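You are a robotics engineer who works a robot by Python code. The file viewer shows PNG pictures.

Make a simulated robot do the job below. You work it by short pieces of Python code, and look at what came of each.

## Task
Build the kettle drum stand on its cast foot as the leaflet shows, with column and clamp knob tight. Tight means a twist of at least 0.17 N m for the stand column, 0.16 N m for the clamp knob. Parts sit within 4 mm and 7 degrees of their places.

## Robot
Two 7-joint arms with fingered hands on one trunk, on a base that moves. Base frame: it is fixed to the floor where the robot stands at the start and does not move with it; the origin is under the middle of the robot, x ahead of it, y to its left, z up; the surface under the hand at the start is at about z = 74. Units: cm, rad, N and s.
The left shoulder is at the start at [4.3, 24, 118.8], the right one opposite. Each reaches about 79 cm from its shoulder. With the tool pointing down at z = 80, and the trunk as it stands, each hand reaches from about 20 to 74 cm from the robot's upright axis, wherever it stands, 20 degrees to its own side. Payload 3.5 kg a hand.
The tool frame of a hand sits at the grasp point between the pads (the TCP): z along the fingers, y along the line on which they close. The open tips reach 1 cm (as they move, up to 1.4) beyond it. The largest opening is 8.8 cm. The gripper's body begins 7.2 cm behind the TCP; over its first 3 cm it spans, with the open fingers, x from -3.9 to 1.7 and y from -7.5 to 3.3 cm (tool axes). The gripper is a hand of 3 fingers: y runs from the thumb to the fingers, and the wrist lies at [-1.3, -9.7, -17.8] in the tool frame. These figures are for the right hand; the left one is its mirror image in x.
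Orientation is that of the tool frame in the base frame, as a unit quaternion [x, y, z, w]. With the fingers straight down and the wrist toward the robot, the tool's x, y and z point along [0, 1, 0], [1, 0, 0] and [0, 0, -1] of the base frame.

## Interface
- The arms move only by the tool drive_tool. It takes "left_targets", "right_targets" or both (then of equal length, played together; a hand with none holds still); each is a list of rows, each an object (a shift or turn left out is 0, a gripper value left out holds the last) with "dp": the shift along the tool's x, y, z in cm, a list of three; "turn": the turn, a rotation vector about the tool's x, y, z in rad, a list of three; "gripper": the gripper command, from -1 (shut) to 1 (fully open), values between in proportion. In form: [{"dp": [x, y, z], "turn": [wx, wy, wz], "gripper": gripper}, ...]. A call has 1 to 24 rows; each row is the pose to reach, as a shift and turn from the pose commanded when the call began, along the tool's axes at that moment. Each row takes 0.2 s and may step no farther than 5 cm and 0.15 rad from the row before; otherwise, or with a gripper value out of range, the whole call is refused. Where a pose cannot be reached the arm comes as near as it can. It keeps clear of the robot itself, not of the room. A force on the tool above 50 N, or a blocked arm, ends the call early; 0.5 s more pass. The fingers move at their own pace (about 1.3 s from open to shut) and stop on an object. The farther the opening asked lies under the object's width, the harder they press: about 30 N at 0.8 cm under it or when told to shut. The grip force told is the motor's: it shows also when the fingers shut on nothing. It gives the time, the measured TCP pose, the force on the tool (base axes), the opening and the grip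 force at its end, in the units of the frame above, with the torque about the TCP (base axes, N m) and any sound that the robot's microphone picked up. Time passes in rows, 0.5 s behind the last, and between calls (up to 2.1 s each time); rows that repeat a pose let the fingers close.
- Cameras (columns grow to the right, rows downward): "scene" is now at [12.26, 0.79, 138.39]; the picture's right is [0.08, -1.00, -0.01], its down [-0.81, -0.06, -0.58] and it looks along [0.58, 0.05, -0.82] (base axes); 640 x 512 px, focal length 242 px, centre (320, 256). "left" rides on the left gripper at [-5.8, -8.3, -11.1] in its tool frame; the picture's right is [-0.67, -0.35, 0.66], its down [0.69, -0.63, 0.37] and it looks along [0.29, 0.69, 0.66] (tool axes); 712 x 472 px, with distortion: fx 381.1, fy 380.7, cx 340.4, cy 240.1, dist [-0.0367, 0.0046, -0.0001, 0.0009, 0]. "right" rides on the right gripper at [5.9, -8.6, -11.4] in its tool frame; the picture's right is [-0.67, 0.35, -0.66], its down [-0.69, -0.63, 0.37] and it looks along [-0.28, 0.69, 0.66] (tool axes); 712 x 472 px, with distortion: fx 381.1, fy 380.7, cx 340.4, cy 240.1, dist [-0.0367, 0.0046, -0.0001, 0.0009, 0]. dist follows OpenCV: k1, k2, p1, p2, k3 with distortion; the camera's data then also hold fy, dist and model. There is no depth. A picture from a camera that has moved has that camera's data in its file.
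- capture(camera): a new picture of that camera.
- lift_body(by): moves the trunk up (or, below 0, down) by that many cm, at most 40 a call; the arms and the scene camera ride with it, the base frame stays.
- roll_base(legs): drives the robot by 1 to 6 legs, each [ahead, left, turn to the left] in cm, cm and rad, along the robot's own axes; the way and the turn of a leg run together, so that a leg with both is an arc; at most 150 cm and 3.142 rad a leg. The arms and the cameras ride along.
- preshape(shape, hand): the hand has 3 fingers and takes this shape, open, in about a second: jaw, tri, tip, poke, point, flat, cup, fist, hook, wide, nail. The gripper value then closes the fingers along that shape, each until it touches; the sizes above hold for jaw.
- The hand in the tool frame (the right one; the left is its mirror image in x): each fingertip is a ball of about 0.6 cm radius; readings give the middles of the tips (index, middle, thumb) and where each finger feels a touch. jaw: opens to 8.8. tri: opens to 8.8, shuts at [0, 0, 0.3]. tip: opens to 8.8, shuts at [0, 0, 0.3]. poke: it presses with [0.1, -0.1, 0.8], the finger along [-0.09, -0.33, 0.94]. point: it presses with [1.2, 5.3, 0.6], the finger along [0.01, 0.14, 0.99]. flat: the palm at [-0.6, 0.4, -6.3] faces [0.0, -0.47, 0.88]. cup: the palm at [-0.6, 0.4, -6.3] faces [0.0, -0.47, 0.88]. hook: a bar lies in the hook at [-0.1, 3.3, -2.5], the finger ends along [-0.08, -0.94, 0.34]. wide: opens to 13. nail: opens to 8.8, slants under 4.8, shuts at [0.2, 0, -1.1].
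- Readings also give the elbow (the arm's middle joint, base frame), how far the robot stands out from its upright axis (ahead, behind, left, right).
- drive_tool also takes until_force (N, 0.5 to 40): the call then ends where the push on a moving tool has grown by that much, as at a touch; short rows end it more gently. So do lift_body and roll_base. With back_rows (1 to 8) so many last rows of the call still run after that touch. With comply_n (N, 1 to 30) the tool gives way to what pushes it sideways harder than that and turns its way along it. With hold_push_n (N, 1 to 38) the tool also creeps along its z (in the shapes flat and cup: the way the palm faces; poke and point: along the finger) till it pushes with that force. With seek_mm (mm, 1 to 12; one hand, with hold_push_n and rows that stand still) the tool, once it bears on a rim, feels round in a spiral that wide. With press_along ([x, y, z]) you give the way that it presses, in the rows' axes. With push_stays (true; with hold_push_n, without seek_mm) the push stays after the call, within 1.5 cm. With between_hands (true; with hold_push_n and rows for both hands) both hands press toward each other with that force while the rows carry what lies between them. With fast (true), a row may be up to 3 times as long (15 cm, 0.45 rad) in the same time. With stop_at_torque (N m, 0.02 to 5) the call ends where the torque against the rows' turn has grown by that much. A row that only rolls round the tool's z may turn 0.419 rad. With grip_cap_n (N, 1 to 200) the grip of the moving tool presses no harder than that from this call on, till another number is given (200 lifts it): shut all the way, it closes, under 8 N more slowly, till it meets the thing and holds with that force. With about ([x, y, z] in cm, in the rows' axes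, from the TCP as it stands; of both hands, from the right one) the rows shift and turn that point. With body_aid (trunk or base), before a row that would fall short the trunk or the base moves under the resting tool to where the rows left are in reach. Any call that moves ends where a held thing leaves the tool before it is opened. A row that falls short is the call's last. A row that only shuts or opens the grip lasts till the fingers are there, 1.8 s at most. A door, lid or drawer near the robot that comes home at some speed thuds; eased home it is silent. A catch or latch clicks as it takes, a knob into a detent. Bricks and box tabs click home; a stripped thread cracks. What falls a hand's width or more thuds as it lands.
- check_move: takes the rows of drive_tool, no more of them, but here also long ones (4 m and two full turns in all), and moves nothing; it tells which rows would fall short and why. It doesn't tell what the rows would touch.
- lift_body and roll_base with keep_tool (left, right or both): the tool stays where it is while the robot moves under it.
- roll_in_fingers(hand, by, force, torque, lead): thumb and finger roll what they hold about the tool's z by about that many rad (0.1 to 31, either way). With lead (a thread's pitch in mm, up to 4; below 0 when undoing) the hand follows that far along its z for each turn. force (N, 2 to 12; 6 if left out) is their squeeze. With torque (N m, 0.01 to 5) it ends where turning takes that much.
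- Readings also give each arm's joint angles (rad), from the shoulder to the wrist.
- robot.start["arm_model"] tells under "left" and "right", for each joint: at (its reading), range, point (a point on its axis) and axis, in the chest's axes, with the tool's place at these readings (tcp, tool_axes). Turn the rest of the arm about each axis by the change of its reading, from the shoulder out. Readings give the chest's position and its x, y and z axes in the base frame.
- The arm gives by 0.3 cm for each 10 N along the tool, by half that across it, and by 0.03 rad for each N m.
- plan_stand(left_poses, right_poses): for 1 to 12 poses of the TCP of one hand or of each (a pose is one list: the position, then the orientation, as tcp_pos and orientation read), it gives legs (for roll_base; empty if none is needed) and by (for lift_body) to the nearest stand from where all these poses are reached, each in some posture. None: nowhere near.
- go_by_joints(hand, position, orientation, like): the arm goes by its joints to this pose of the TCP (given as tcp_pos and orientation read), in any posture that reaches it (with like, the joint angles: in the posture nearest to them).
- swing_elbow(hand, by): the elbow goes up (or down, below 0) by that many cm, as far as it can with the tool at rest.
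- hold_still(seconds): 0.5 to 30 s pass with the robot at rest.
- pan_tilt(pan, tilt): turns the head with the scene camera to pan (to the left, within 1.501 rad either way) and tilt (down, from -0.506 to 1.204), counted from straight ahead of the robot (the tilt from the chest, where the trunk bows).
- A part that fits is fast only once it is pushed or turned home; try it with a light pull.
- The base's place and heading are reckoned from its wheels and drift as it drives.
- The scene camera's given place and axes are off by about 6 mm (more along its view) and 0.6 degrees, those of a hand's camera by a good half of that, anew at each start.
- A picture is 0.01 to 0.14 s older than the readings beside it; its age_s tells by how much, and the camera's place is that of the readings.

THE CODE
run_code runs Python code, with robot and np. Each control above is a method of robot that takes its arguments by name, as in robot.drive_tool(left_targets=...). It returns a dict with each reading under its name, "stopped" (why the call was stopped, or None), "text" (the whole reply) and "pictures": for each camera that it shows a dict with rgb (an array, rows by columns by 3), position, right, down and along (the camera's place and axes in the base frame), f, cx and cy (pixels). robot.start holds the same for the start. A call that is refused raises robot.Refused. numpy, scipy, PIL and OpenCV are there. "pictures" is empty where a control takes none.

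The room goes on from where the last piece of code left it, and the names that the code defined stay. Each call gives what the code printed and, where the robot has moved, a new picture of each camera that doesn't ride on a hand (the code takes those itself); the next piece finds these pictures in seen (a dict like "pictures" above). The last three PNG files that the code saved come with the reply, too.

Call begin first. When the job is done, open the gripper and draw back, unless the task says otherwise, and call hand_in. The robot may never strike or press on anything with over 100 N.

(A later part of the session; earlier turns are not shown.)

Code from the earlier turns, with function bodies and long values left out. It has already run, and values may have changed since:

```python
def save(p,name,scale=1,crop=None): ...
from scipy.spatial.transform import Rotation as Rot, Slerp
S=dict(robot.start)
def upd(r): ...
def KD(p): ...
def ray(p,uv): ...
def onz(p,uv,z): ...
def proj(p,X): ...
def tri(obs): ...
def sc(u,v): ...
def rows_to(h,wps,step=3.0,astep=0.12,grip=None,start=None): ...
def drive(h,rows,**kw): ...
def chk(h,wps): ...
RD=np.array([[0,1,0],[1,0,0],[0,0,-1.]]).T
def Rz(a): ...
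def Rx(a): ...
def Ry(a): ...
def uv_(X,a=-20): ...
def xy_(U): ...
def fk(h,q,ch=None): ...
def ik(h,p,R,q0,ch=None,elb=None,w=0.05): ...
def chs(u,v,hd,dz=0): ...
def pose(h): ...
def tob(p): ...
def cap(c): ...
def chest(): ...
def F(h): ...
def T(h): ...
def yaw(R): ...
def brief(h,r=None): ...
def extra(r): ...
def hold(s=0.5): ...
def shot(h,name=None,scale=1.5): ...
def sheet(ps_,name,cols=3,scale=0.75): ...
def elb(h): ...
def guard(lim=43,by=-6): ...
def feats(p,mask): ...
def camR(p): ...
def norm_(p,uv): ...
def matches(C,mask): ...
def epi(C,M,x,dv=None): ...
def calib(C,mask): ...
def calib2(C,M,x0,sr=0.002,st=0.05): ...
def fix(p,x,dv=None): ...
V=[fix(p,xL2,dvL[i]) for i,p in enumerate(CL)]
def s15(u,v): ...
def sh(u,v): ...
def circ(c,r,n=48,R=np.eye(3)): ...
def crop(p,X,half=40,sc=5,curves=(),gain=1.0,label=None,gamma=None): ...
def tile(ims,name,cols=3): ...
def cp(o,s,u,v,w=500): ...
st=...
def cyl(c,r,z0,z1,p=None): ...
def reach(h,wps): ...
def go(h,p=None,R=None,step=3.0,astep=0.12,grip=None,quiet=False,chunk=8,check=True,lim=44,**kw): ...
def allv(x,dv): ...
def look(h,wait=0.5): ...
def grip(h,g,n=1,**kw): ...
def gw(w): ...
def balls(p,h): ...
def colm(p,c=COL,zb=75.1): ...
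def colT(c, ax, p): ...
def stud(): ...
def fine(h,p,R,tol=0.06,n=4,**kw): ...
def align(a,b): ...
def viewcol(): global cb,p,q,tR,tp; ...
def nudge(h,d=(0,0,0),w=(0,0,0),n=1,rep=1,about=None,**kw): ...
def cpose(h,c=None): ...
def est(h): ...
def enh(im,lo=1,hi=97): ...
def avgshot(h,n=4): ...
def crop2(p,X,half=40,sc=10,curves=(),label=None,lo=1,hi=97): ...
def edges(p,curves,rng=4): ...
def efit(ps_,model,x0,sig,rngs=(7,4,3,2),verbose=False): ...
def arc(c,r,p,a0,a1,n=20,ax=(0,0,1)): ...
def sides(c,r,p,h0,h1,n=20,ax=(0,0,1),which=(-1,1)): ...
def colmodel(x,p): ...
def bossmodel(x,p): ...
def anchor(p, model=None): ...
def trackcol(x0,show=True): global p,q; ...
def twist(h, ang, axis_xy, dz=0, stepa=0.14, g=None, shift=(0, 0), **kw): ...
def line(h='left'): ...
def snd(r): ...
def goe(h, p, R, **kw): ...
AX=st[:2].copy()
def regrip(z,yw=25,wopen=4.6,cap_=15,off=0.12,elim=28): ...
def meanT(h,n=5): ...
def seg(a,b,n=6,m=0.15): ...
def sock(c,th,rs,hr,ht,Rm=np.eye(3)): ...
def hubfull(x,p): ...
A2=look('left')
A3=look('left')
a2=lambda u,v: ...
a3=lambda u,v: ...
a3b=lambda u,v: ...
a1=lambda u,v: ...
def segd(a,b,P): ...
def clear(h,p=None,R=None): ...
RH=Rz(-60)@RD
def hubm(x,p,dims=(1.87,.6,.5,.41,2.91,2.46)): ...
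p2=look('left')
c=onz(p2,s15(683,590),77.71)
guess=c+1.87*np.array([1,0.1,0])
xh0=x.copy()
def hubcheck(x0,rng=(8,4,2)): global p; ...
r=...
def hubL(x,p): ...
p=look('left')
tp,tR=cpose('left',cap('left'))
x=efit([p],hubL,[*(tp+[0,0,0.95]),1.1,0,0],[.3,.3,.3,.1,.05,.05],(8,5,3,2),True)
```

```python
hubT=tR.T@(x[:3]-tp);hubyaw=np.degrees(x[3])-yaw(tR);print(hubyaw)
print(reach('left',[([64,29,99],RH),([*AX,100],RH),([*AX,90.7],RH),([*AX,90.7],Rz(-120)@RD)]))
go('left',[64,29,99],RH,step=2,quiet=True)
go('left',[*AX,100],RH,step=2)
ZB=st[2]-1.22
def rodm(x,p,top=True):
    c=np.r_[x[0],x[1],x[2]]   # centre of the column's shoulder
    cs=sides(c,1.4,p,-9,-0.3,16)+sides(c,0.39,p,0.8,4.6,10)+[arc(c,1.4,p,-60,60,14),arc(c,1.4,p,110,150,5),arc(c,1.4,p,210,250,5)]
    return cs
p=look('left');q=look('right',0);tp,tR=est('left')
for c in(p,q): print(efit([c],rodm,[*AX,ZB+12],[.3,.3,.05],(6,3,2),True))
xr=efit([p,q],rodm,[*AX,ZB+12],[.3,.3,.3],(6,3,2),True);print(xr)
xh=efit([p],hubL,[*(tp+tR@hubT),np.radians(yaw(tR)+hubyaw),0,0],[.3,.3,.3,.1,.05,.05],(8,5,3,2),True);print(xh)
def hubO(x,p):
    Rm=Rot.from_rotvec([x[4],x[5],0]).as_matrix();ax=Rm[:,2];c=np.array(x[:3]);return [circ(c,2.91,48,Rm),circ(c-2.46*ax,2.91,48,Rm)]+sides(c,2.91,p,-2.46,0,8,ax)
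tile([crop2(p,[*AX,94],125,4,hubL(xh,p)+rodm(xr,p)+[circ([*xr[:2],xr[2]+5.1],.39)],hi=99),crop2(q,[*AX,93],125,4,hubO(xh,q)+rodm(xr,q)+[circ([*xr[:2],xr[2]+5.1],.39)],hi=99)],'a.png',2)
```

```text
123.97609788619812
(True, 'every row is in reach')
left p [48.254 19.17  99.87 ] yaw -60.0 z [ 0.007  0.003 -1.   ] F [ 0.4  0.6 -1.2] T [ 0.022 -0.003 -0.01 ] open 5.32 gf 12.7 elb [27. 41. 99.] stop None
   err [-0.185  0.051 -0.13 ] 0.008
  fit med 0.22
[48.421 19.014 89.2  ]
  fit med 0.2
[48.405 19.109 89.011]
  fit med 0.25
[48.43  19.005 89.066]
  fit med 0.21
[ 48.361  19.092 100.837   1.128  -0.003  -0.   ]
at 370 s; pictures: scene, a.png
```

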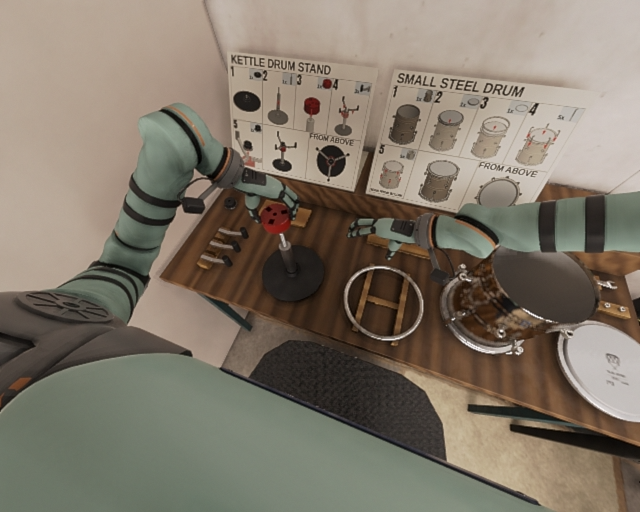

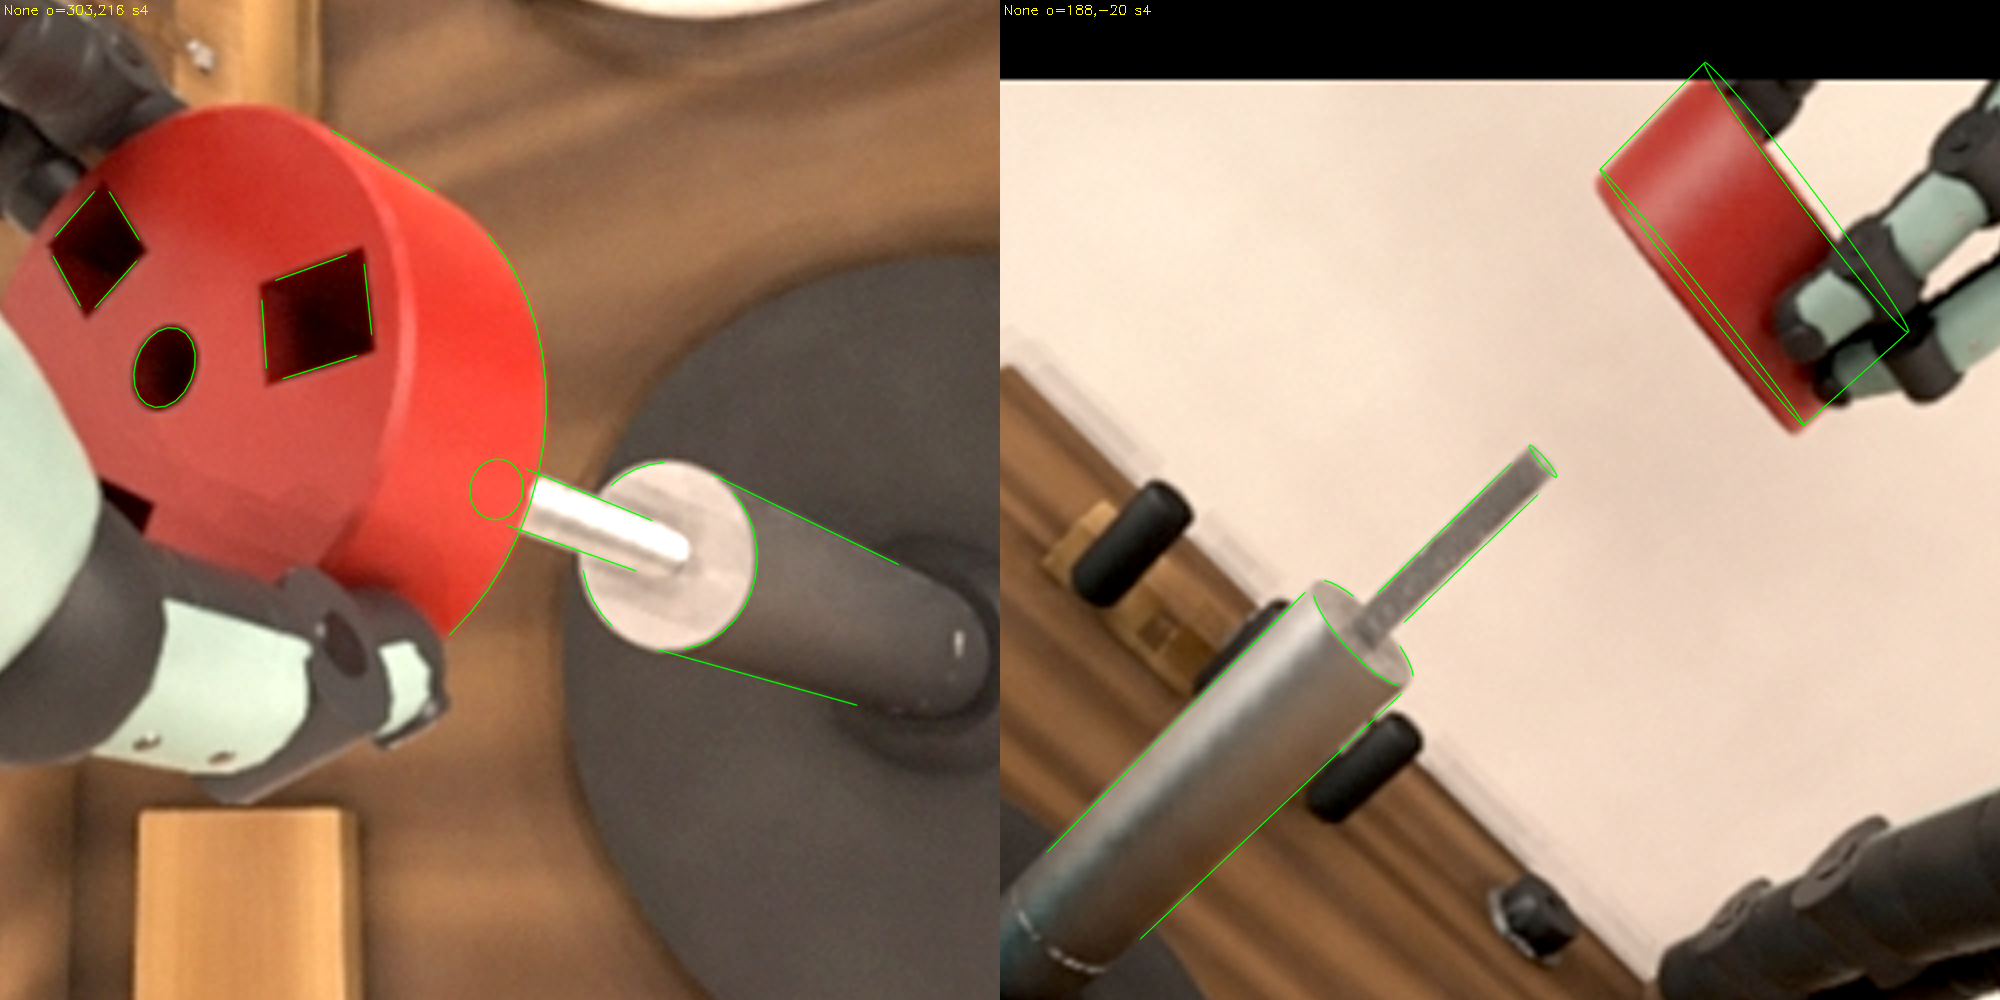

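```python
nudge('left',(0.06,-0.08,-3.4),n=5)
def hubR(x,p):
    Rm=Rot.from_rotvec([x[4],x[5],0]).as_matrix();ax=Rm[:,2];c=np.array(x[:3])
    return [arc(c-2.46*ax,2.88,p,-70,70,20,ax),arc(c,2.88,p,110,170,10,ax)]+sides(c,2.91,p,-2.2,-0.4,8,ax)
def rodlow(x,p):
    c=np.r_[x[0],x[1],x[2]]
    return sides(c,1.4,p,-10,-3,16)+[arc(c-[0,0,12],1.4,p,-70,70,14),arc(c-[0,0,12],1.8,p,-60,60,14),arc(c-[0,0,13.1],2.4,p,-80,80,20)]+[arc(c,1.4,p,-60,60,14)]
def hubrod():
    global p,q,xh
    p=look('left');q=look('right',0);tp,tR=est('left')
    xl=efit([p],rodlow,[*AX,ZB+12],[.3,.3,.02],(6,3,2));xq=efit([q],rodm,[*AX,ZB+12],[.3,.02,.3],(6,3,2))
    xh=efit([p],hubL,[*(tp+tR@hubT),np.radians(yaw(tR)+hubyaw),0,0],[.3,.3,.3,.1,.05,.05],(8,5,3,2))
    xhq=efit([q],hubR,xh,[.3,.02,.3,.001,.001,.03],(6,3,2))
    print('L hub-rod',xh[:3]-xl,xh[3:],'R',xhq[:3]-xq,xhq[4:])
    tile([crop2(p,[*AX,94],125,4,hubL(xh,p)+rodlow(xl,p),hi=99),crop2(q,[*AX,93],100,5,hubR(xhq,q)+rodm(xq,q),hi=99)],'a.png',2)
    return xh[:3]-xl,xhq[:3]-xq
dl,dr=hubrod()
```

```text
L hub-rod [-0.075  0.024  8.329] [ 1.13  -0.001  0.003] R [ 0.061 -0.022  8.236] [-0.001  0.001]
at 372 s; pictures: scene, a.png
```

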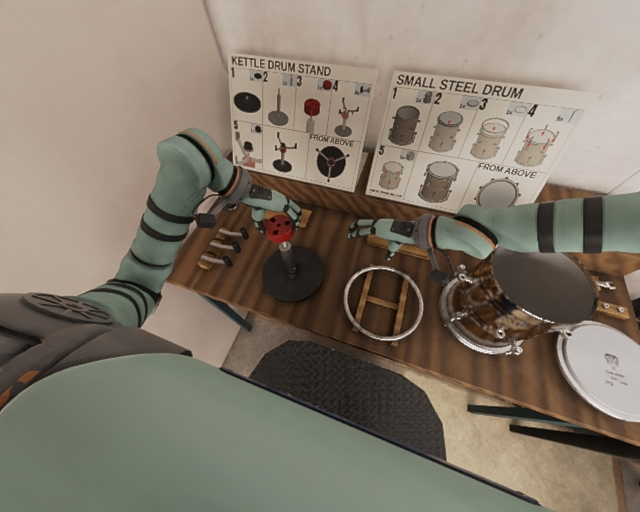

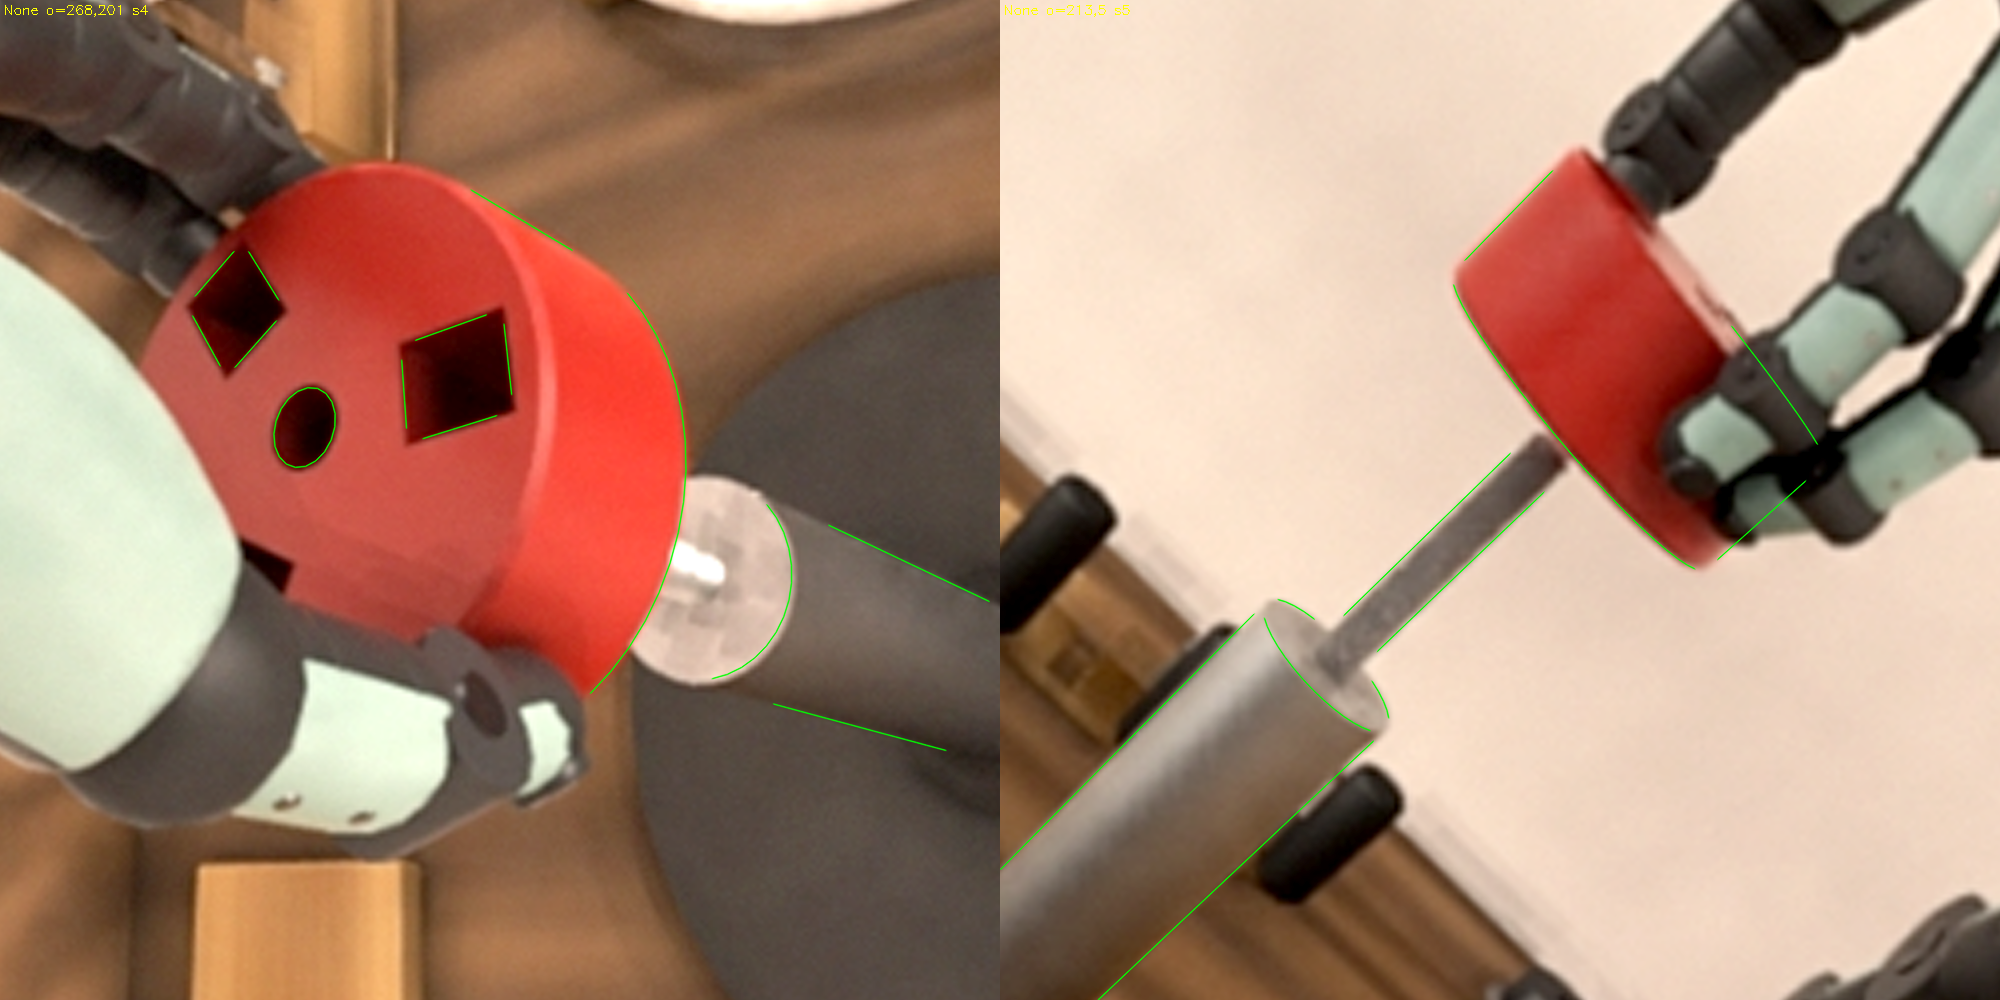

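```python
z0=est('left')[0][2]
r=nudge('left',(-0.02,0,-2.0),n=12,until_force=4);line();print('down',z0-est('left')[0][2]);snd(r)
if not r['stopped']:
    r=nudge('left',(0,0,-4.2),n=16,until_force=5);line();print('down',z0-est('left')[0][2]);extra(r)
p=look('left');q=look('right',0)
tile([crop2(p,est('left')[0],125,4,hi=99),crop2(q,[*AX,92],100,5,hi=99)],'a.png',2)
```

```text
p [48.41 19.1  94.6 ] yaw -60 z [0.001 0.006] F [-0.3  0.1 -1.4] T [-0.03 -0.02 -0.02] op 5.34 gf 12.7 elb [24. 38. 95.] | None
down 2.0037327442362596
   | left joints allow a turn about the tool's z of: [4.538, -1.745]
 p [48.39 19.07 90.79] yaw -60 z [0.002 0.007] F [ 0.8  0.1 -0.2] T [-0.03 -0.    0.  ] op 5.28 gf 13.4 elb [21. 35. 93.] | stopped in row 16 (left hand): the force on the tool changed by as much as was asked; the commanded pose now lies on the row's line, as far along as the tool got
down 5.8176086177059005
   | left_touch: [[-0.57, 3.05, 0.44], [0.74, 2.89, 0.31], [0.01, -2.78, 0.3]]
   | left joints allow a turn about the tool's z of: [4.363, -1.92]
   | stopped in row 16 (left hand): the force on the tool changed by as much as was asked; the commanded pose now lies on the row's line, as far along as the tool got
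at 379 s; pictures: scene, a.png
```

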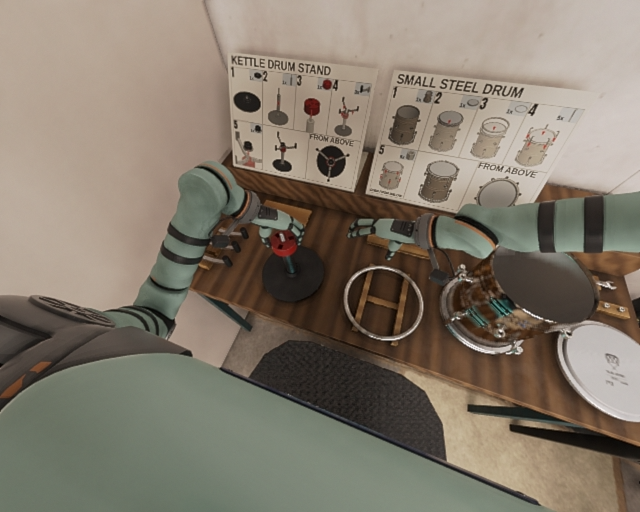

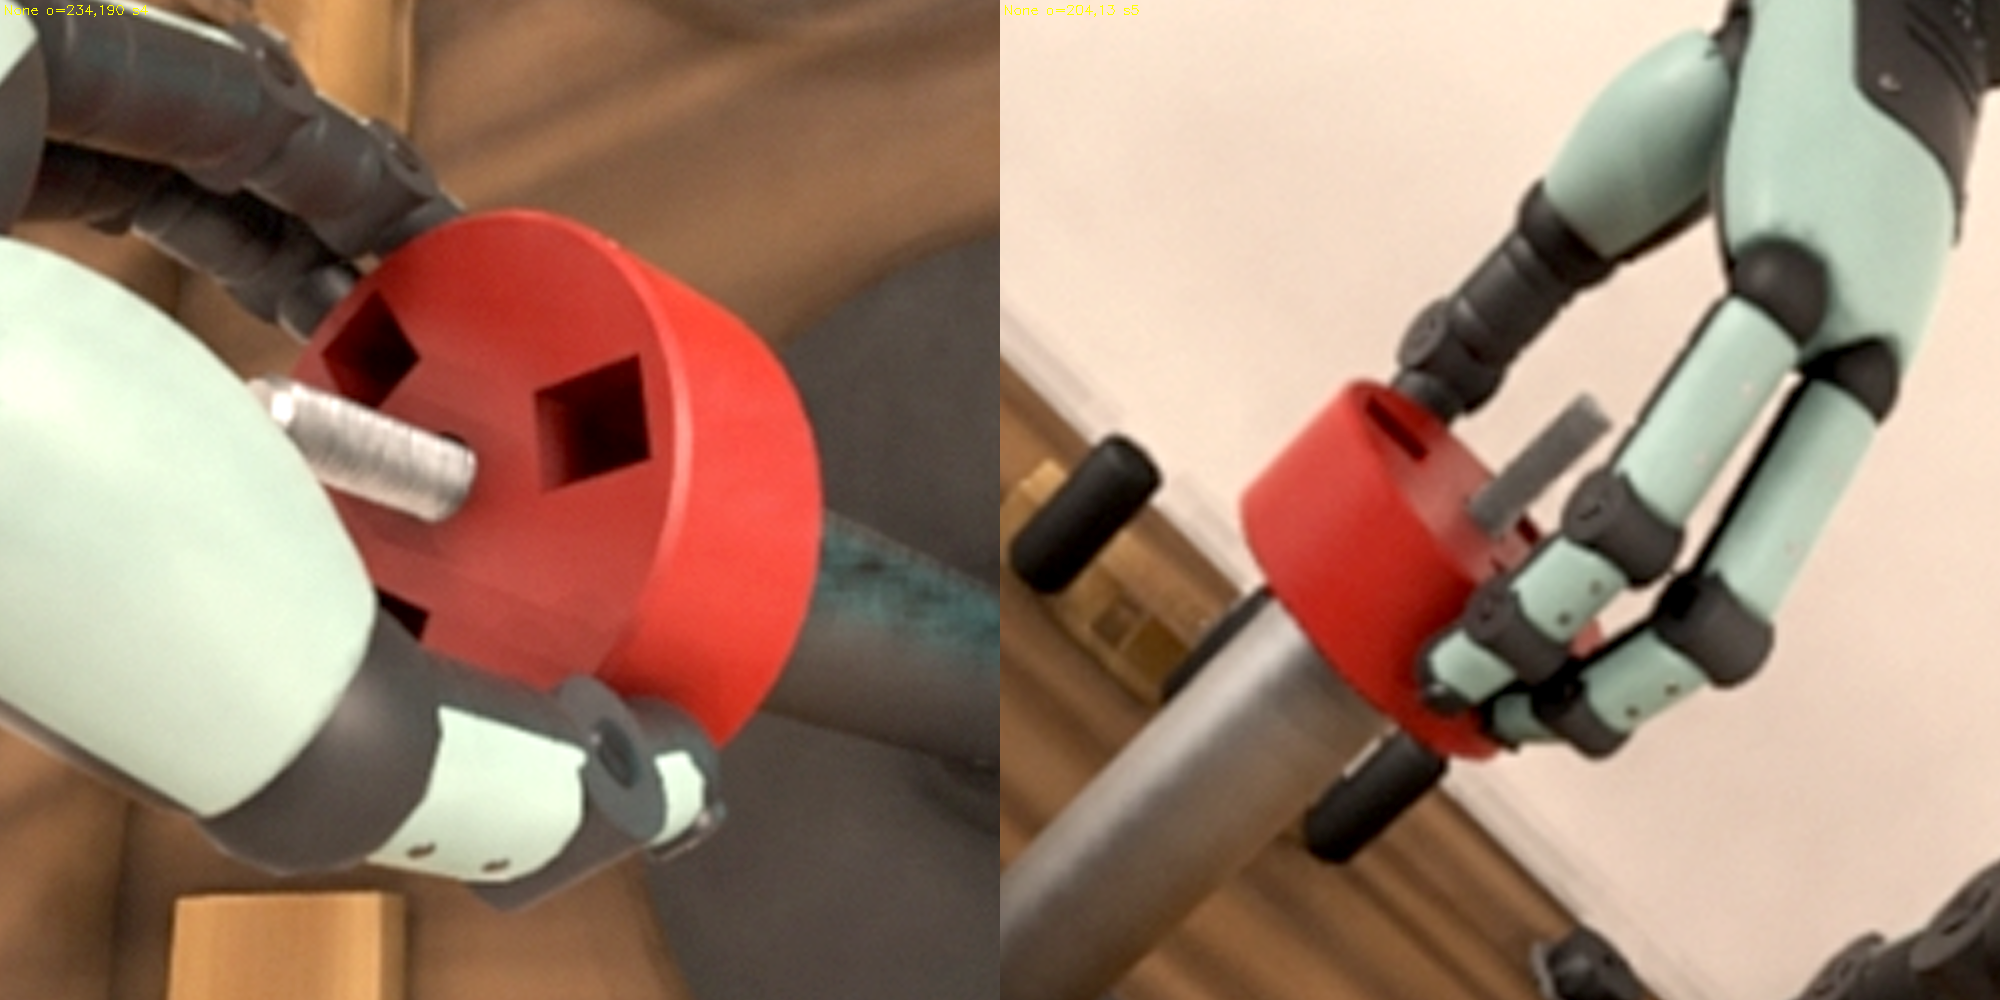

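```python
z0=est('left')[0][2]
r=drive('left',[{'gripper':-1}]*6,hold_push_n=6);line();extra(r);print(z0-est('left')[0][2])
r=twist('left',0.09,AX,stepa=0.03,stop_at_torque=0.08);line();print(meanT('left',3))
r=drive('left',[{'gripper':gw(w)} for w in(5.8,6.5,7.2,7.6,7.6)]);line()
r=nudge('left',(0,0,6),n=5,until_force=4);line()
p=look('left')
xh=efit([p],hubL,[*AX,91.7,1.04,0,0],[.3,.3,.3,.1,.05,.05],(8,5,3,2),True);print(xh,np.degrees(xh[3]))
tile([crop2(p,[*AX,92],125,4,hubm(xh,p),hi=99)],'a.png',1)
```

```text
p [48.3  19.09 90.72] yaw -60 z [0.004 0.005] F [-0.6  0.7  5.2] T [-0.01 -0.03 -0.01] op 5.28 gf 12.7 elb [22. 35. 93.] | None
   | left_mean force: [0.3, 0.25, 4.28]
   | left_touch: [[-0.46, 3.11, 0.4], [0.72, 2.89, 0.36], [-0.09, -2.79, 0.29]]
   | right_mean force: [-0.1, 0.14, 0.0]
   | left joints allow a turn about the tool's z of: [4.363, -1.92]
0.0657960355849525
 p [48.4  19.07 90.69] yaw -65 z [0.006 0.003] F [-0.3 -0.7  5. ] T [0.04 0.05 0.03] op 5.28 gf 12.2 elb [22. 36. 93.] | None
(array([-0.02 ,  0.007,  0.027]), array([-0.017,  0.242,  4.733]))
 p [48.39 19.08 90.83] yaw -65 z [0.005 0.003] F [ 0.5 -0.3 -0.5] T [-0.    0.01  0.01] op 7.74 gf 0.0 elb [22. 36. 93.] | None
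 p [48.36 19.08 96.53] yaw -65 z [0.006 0.002] F [ 0.1 -0.3 -0.2] T [0. 0. 0.] op 7.75 gf 0.1 elb [25. 40. 97.] | None
  fit med 0.04
[48.324 19.162 91.862  1.047 -0.008  0.008] 60.01475771660002
at 389 s; pictures: scene, a.png
```

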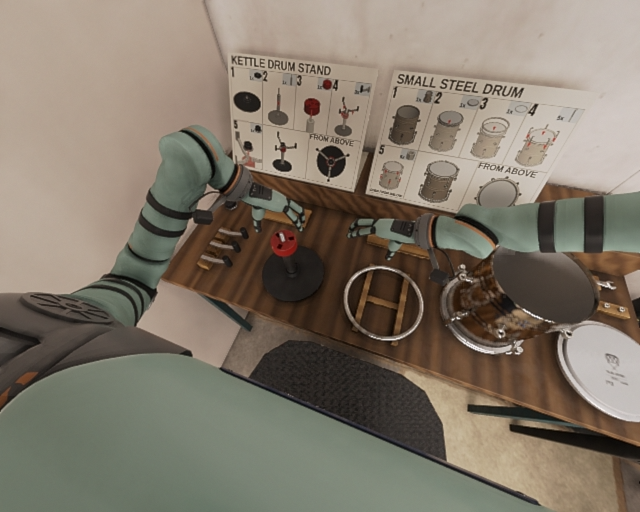

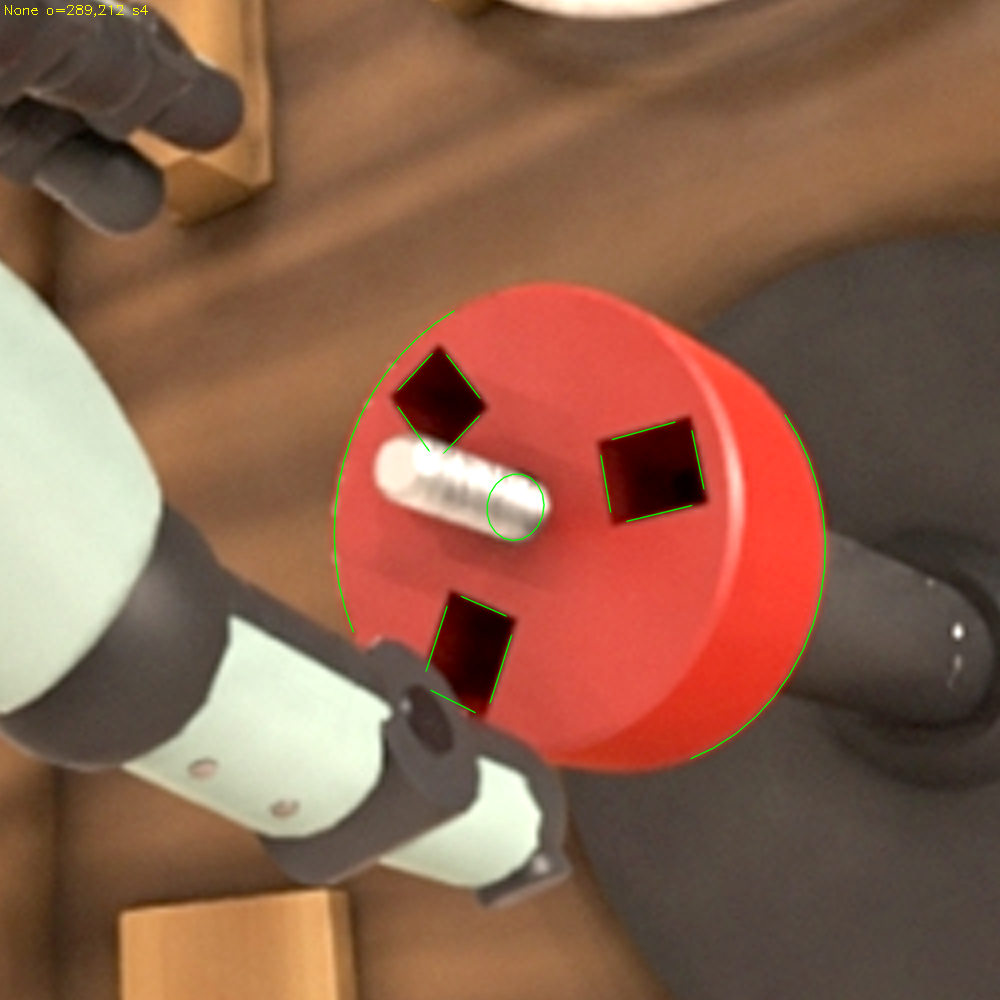

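```python
def armR(x): return Rot.from_euler('ZYX',[x[3],x[4],x[5]]).as_matrix()   # heading, pitch (+ = tip down), roll
AD=dict(w=0.49,e0=-0.6,e1=0.6,e2=3.0,sl=0.36,h=0.95,er=9.3,rr=0.9,zt=5.0,zb=1.2,L=3.0)
def armm(x,p,D=None,hand=False,peg=False):
    D=D or AD;R=armR(x);o=np.array(x[:3]);P=lambda e,t,z:o+R@np.array([e,t,z])
    cam=R.T@(p['position']-o);s=np.sign(cam[1]);w=D['w'];e2=D['e2'];sl=D['sl'];h=D['h'];e3=D['er']-1.6
    cs=[]
    a0=e2+(1.0 if hand else 0.1)
    cs+=[seg(P(a0,-s*w,sl*(a0-e2)),P(e3,-s*w,sl*(e3-e2)),14,0),seg(P(a0,s*w,sl*(a0-e2)-h),P(e3,s*w,sl*(e3-e2)-h),14,0),seg(P(a0,s*w,sl*(a0-e2)),P(e3,s*w,sl*(e3-e2)),10,0)]
    ax=R[:,2];cs+=sides(P(D['er'],0,0),D['rr'],p,D['zb']+1.5,D['zt']-0.3,8,ax)+[arc(P(D['er'],0,D['zt']-0.07),D['rr']-0.04,p,110,250,14,ax),arc(P(D['er'],0,D['zb']+0.07),D['rr']-0.04,p,-40,40,8,ax)]
    if not hand:
        cs+=[seg(P(D['e0'],-s*w,0),P(e2,-s*w,0),10),seg(P(D['e0'],s*w,0),P(e2,s*w,0),10),seg(P(D['e0'],-w,0),P(D['e0'],w,0),6),seg(P(e2,-w,0),P(e2,w,0),5),seg(P(D['e1'],-w,0),P(D['e1'],w,0),5),seg(P(1.0,s*w,-h),P(e2,s*w,-h),6)]
    return cs
keys=['w','e0','e2','sl','h','er','rr','zt','zb']
def mfull(x,p): 
    D=dict(AD);D.update(zip(keys,x[6:]));return armm(x,p,D)
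x0=np.r_[48.35,45.2,77.9,np.radians(-89),0.07,0,[AD[k] for k in keys]]
xa=efit([A2,A3,V[12]],mfull,x0,[.3,.3,.3,.05,.05,.03,.05,.05,.1,.1,.1,.2,.1,.4,.4],(10,6,4,2),True);print(xa[:6],dict(zip(keys,xa[6:].round(3).tolist())))
tile([crop2(c,[48.4,41,79],120,3,mfull(xa,c),hi=99) for c in(A2,A3,V[12])],'a.png',3)
```

```text
fit med 0.22
[48.297 45.135 78.031 -1.561  0.045 -0.016] {'w': 0.51, 'e0': -0.602, 'e2': 2.935, 'sl': 0.336, 'h': 0.017, 'er': 8.997, 'rr': 0.875, 'zt': 4.653, 'zb': 0.566}
at 389 s; pictures: none, as the robot has not moved
```

View /workdir/runs/start0/a.png

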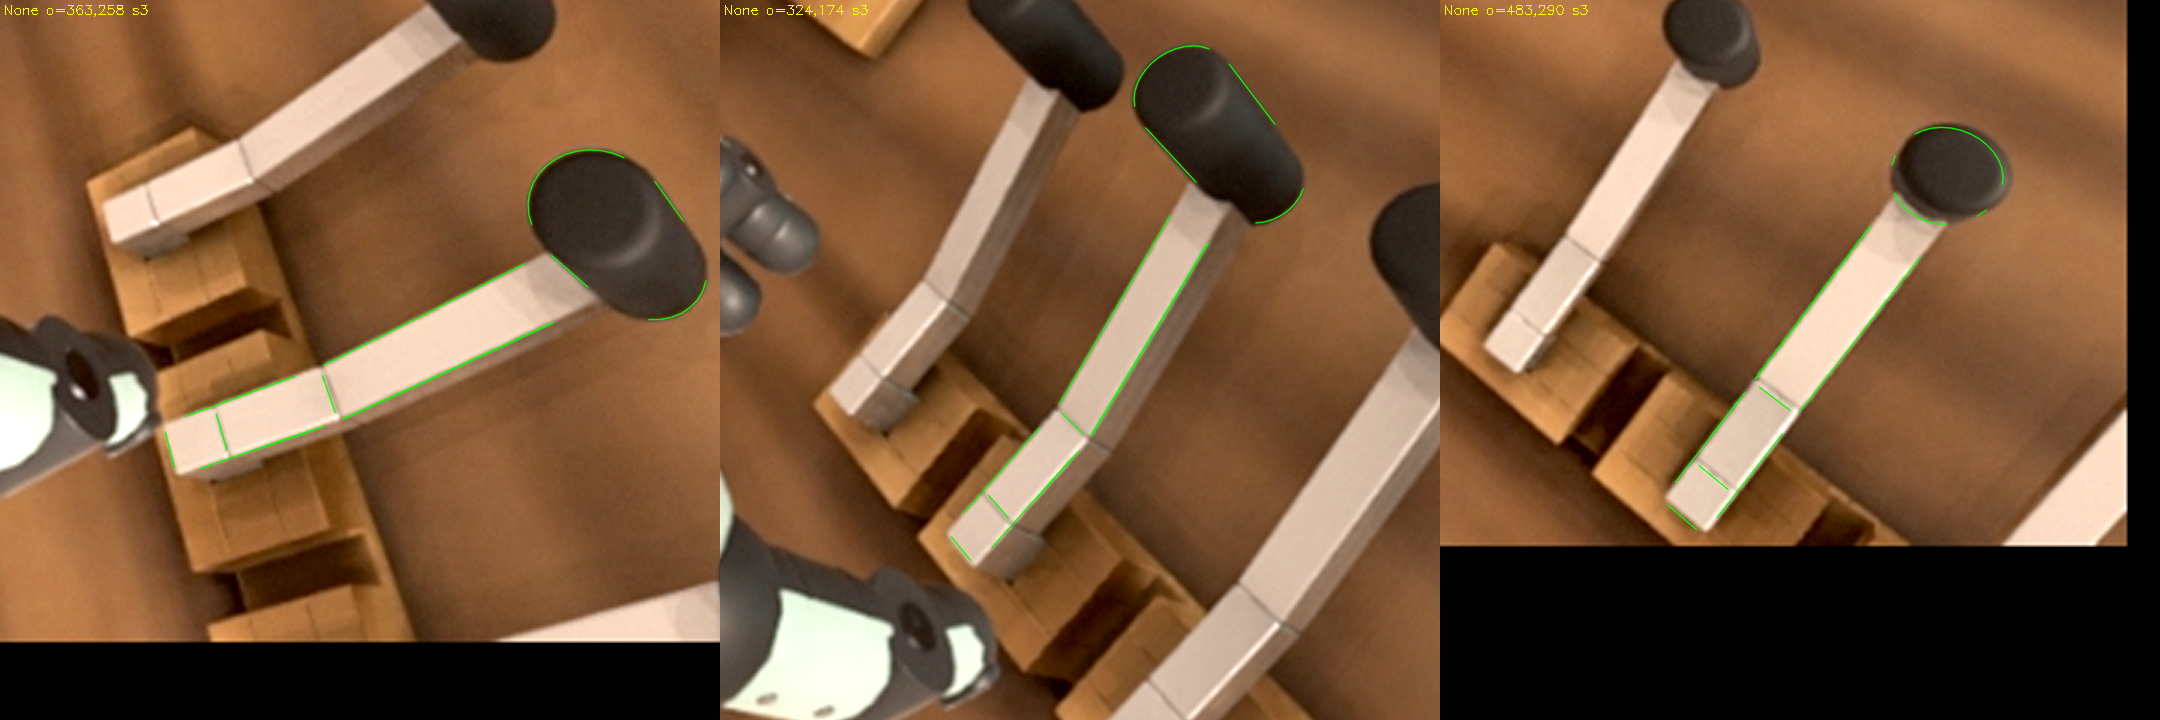

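```python
top=onz(*a3b(385,251),77.9)
for h in(0.8,1.0,1.2,1.4): print(h,(proj(A3,top-[0,0,h])[0]-[370,270])*5+2)
AD.update(w=0.5,e0=-0.6,e2=2.95,sl=0.336,h=1.0,er=9.0,rr=0.88,zt=4.65,zb=0.57)
def armtop(x,p):
    cs=armm(x,p);return cs[:1]+cs[2:-1]
upd(robot.preshape(shape='jaw',hand='left'));grip('left',gw(2.8))
go('left',[47,30,98],Rz(-45)@RD,quiet=True)
go('left',[45,40,92],RD,quiet=True)
guard(40,-5)
go('left',[43.4,42.8,82],Rz(0.5)@RD,step=1.5,until_force=5)
p=look('left')
xa=efit([p],armtop,[43.35,45.15,78.0,-1.561,0.045,0],[.3,.3,.3,.05,.05,.03],(8,5,3,2),True);print(xa,est('left')[0],S['left_fingertips'])
tile([crop2(p,[43.4,41,79],165,3,armm(xa,p)+balls(p,'left'),hi=99)],'a.png',1)
```

```text
0.8 [415.307 265.802]
1.0 [422.674 269.396]
1.2 [429.959 272.949]
1.4 [437.162 276.463]
left p [43.336 42.973 82.16 ] yaw 0.8 z [-0.003  0.007 -1.   ] F [0.4 0.1 0. ] T [ 0.013 -0.006  0.01 ] open 2.68 gf 0.0 elb [ 9. 31. 91.] stop None
   err [-0.064  0.173  0.16 ] 0.009
  fit med 0.23
[43.36  45.181 77.857 -1.567  0.031 -0.006] [43.306 43.065 82.136] [[-0.54, 2.03, 0.28], [0.9, 1.94, 0.31], [0.06, -2.08, 0.24]]
at 400 s; pictures: scene, a.png
```

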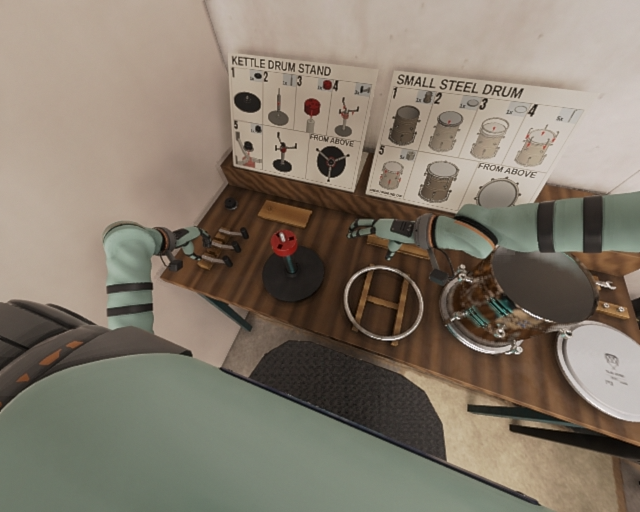

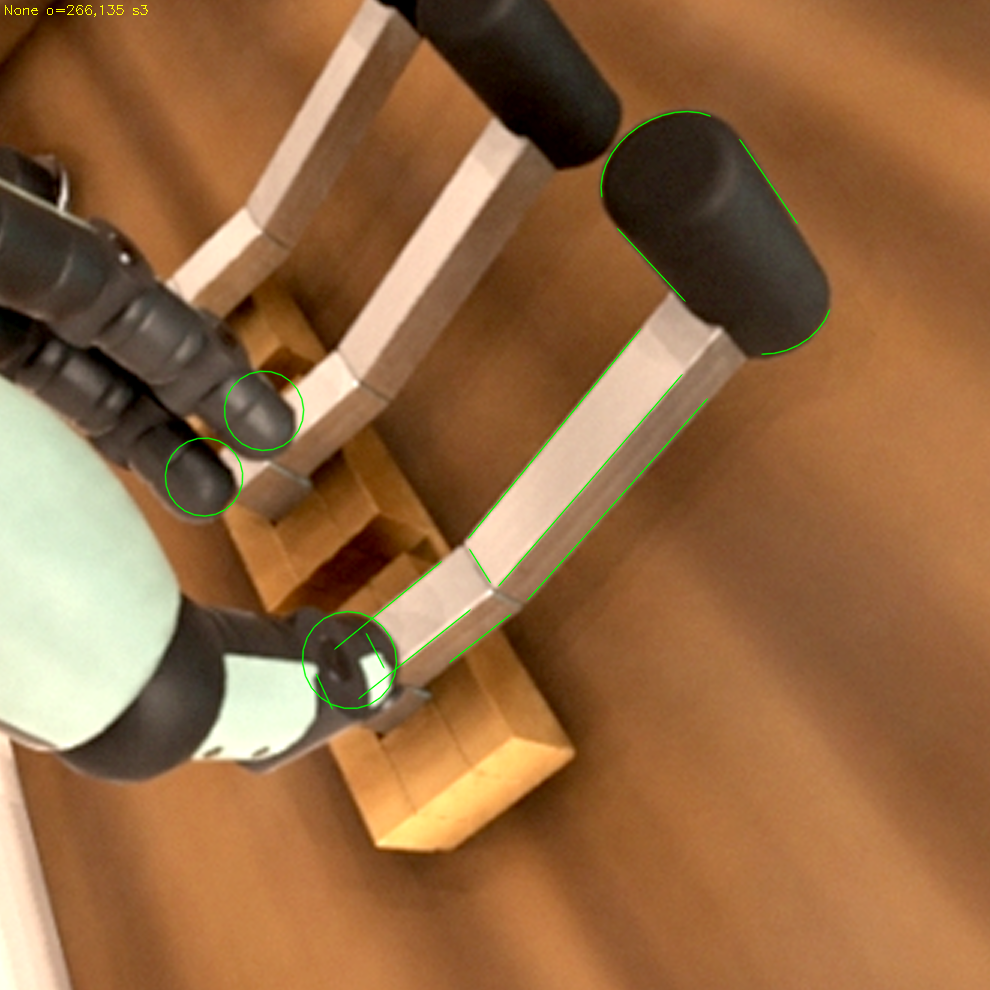

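```python
def armgrasp(xa):
    R=armR(xa);g=np.array(xa[:3])+R@[2.6,0,-0.5];return g+[0,0,0.3],Rz(np.degrees(xa[3])+90)@RD
def armcheck(x0,rng=(6,4,2)):
    global p
    p=look('left');x=efit([p],armhand,x0,[.3,.3,.15,.05,.02,.01],rng)
    E=edges(p,armhand(x,p),2);print('arm',x,'edge',np.mean(np.concatenate([e[2] for e in E])).round(2));return x
def armhand(x,p):
    cs=armm(x,p,hand=True);return cs[:1]+cs[2:]
g,Rg=armgrasp(xa)
r=goe('left',g+[0,0,1.8],Rg,step=0.8,until_force=3);line()
x=armcheck(xa)
if not r['stopped'] and np.linalg.norm(x[:2]-xa[:2])<0.35:
    r=goe('left',g,Rg,step=0.5,until_force=3);line();print(g)
    x=armcheck(x)
tile([crop2(p,[43.4,41,79],165,3,armm(x,p)+balls(p,'left'),hi=99)],'a.png',1)
```

```text
p [43.27 42.36 79.3 ] yaw 0 z [0.    0.004] F [-0.6 -0.5  0.2] T [ 0.   -0.01 -0.01] op 2.68 gf 0.1 elb [ 9. 30. 91.] | None
arm [43.057 45.046 78.155 -1.548  0.049 -0.007] edge 0.99
 p [43.44 42.56 77.52] yaw 0 z [-0.001 -0.005] F [-0.3 -0.6 -0.4] T [ 0.02 -0.    0.  ] op 2.68 gf 0.0 elb [10. 29. 90.] | None
[43.365 42.598 77.577]
arm [43.073 45.03  78.192 -1.541  0.052 -0.008] edge 0.99
at 404 s; pictures: scene, a.png
```

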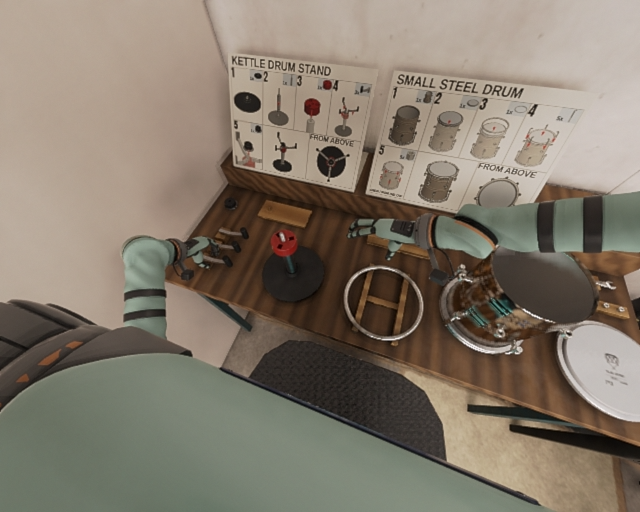

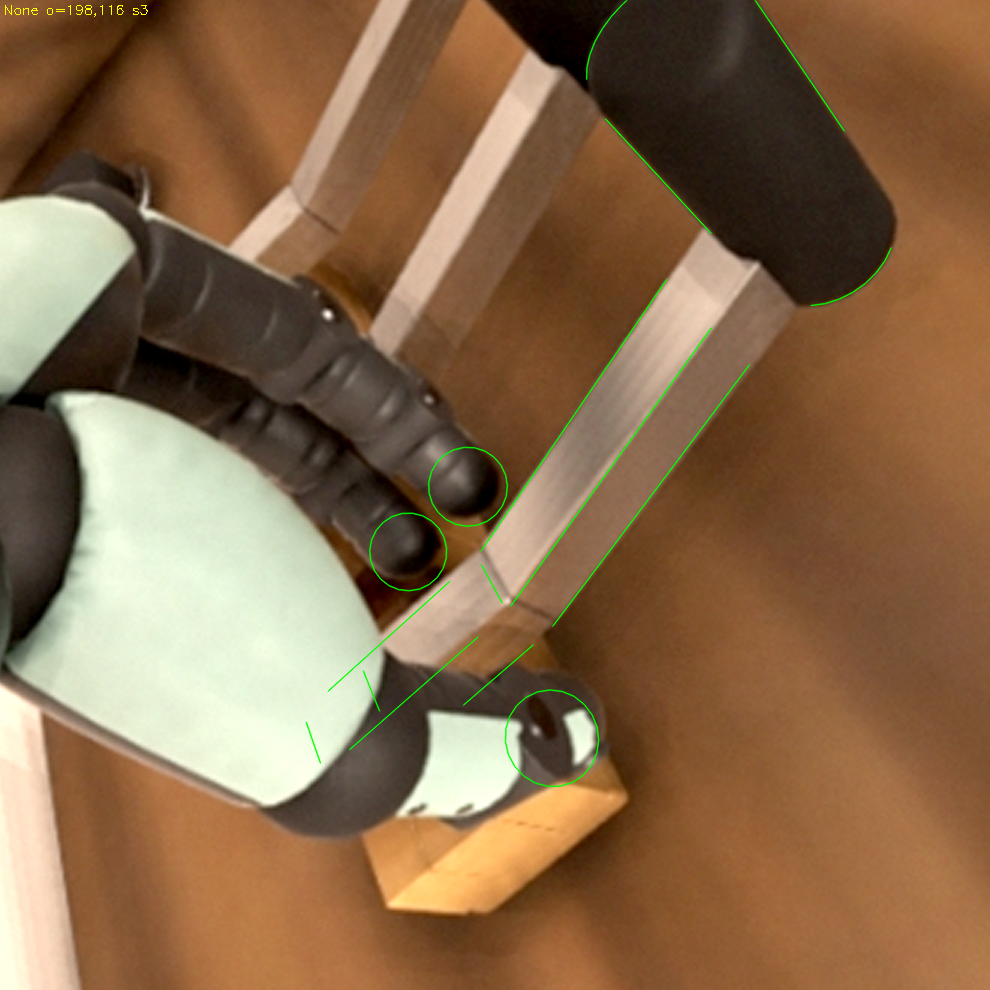

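```python
r=drive('left',[{'gripper':gw(w)} for w in (2.3,1.9,1.5,1.2,0.9,0.6)]+[{'gripper':-1}]*3,grip_cap_n=16);line();extra(r);print(S['left_fingertips'])
r=nudge('left',(0,0,2.5),n=8,until_force=7);line()
if not r['stopped']:
    r=nudge('left',(0,0,5),n=4);r=hold(1.0);line();extra(r);print(S['left_fingertips'])
p=look('left');save(p,'a.png',1.5)
```

```text
p [43.38 42.59 77.56] yaw 0 z [-0.001 -0.005] F [-2.6  1.3  0.1] T [0.02 0.01 0.  ] op 1.08 gf 16.8 elb [10. 29. 90.] | None
   | left_mean force: [-1.38, 0.5, 0.18]
   | left_touch: [[-0.48, 0.58, 0.2], [0.82, 0.56, 0.23], [-0.07, -0.34, 0.07]]
   | right_mean force: [-0.05, -0.04, 0.03]
   | left joints allow a turn about the tool's z of: [4.363, -1.047]
[[-0.37, 0.92, 0.21], [0.9, 1.13, 0.15], [-0.03, -0.8, 0.14]]
 p [43.38 42.62 79.95] yaw 0 z [ 0.    -0.003] F [ 0.3  0.4 -0.7] T [ 0.02 -0.   -0.02] op 1.05 gf 16.1 elb [10. 30. 91.] | None
 p [43.47 42.71 85.  ] yaw 0 z [ 0.002 -0.005] F [ 1.7  0.7 -0.7] T [ 0.04  0.05 -0.02] op 1.04 gf 16.0 elb [10. 33. 92.] | None
   | left_mean force: [0.02, 0.13, -0.45]
   | left_touch: [[-0.4, 0.6, 0.27], [0.89, 0.63, 0.23], [-0.21, -0.35, 0.07]]
   | right_mean force: [-0.04, 0.06, -0.2]
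[[-0.48, 1.03, 0.2], [0.9, 1.13, 0.15], [-0.09, -0.8, 0.08]]
at 411 s; pictures: scene, a.png
```

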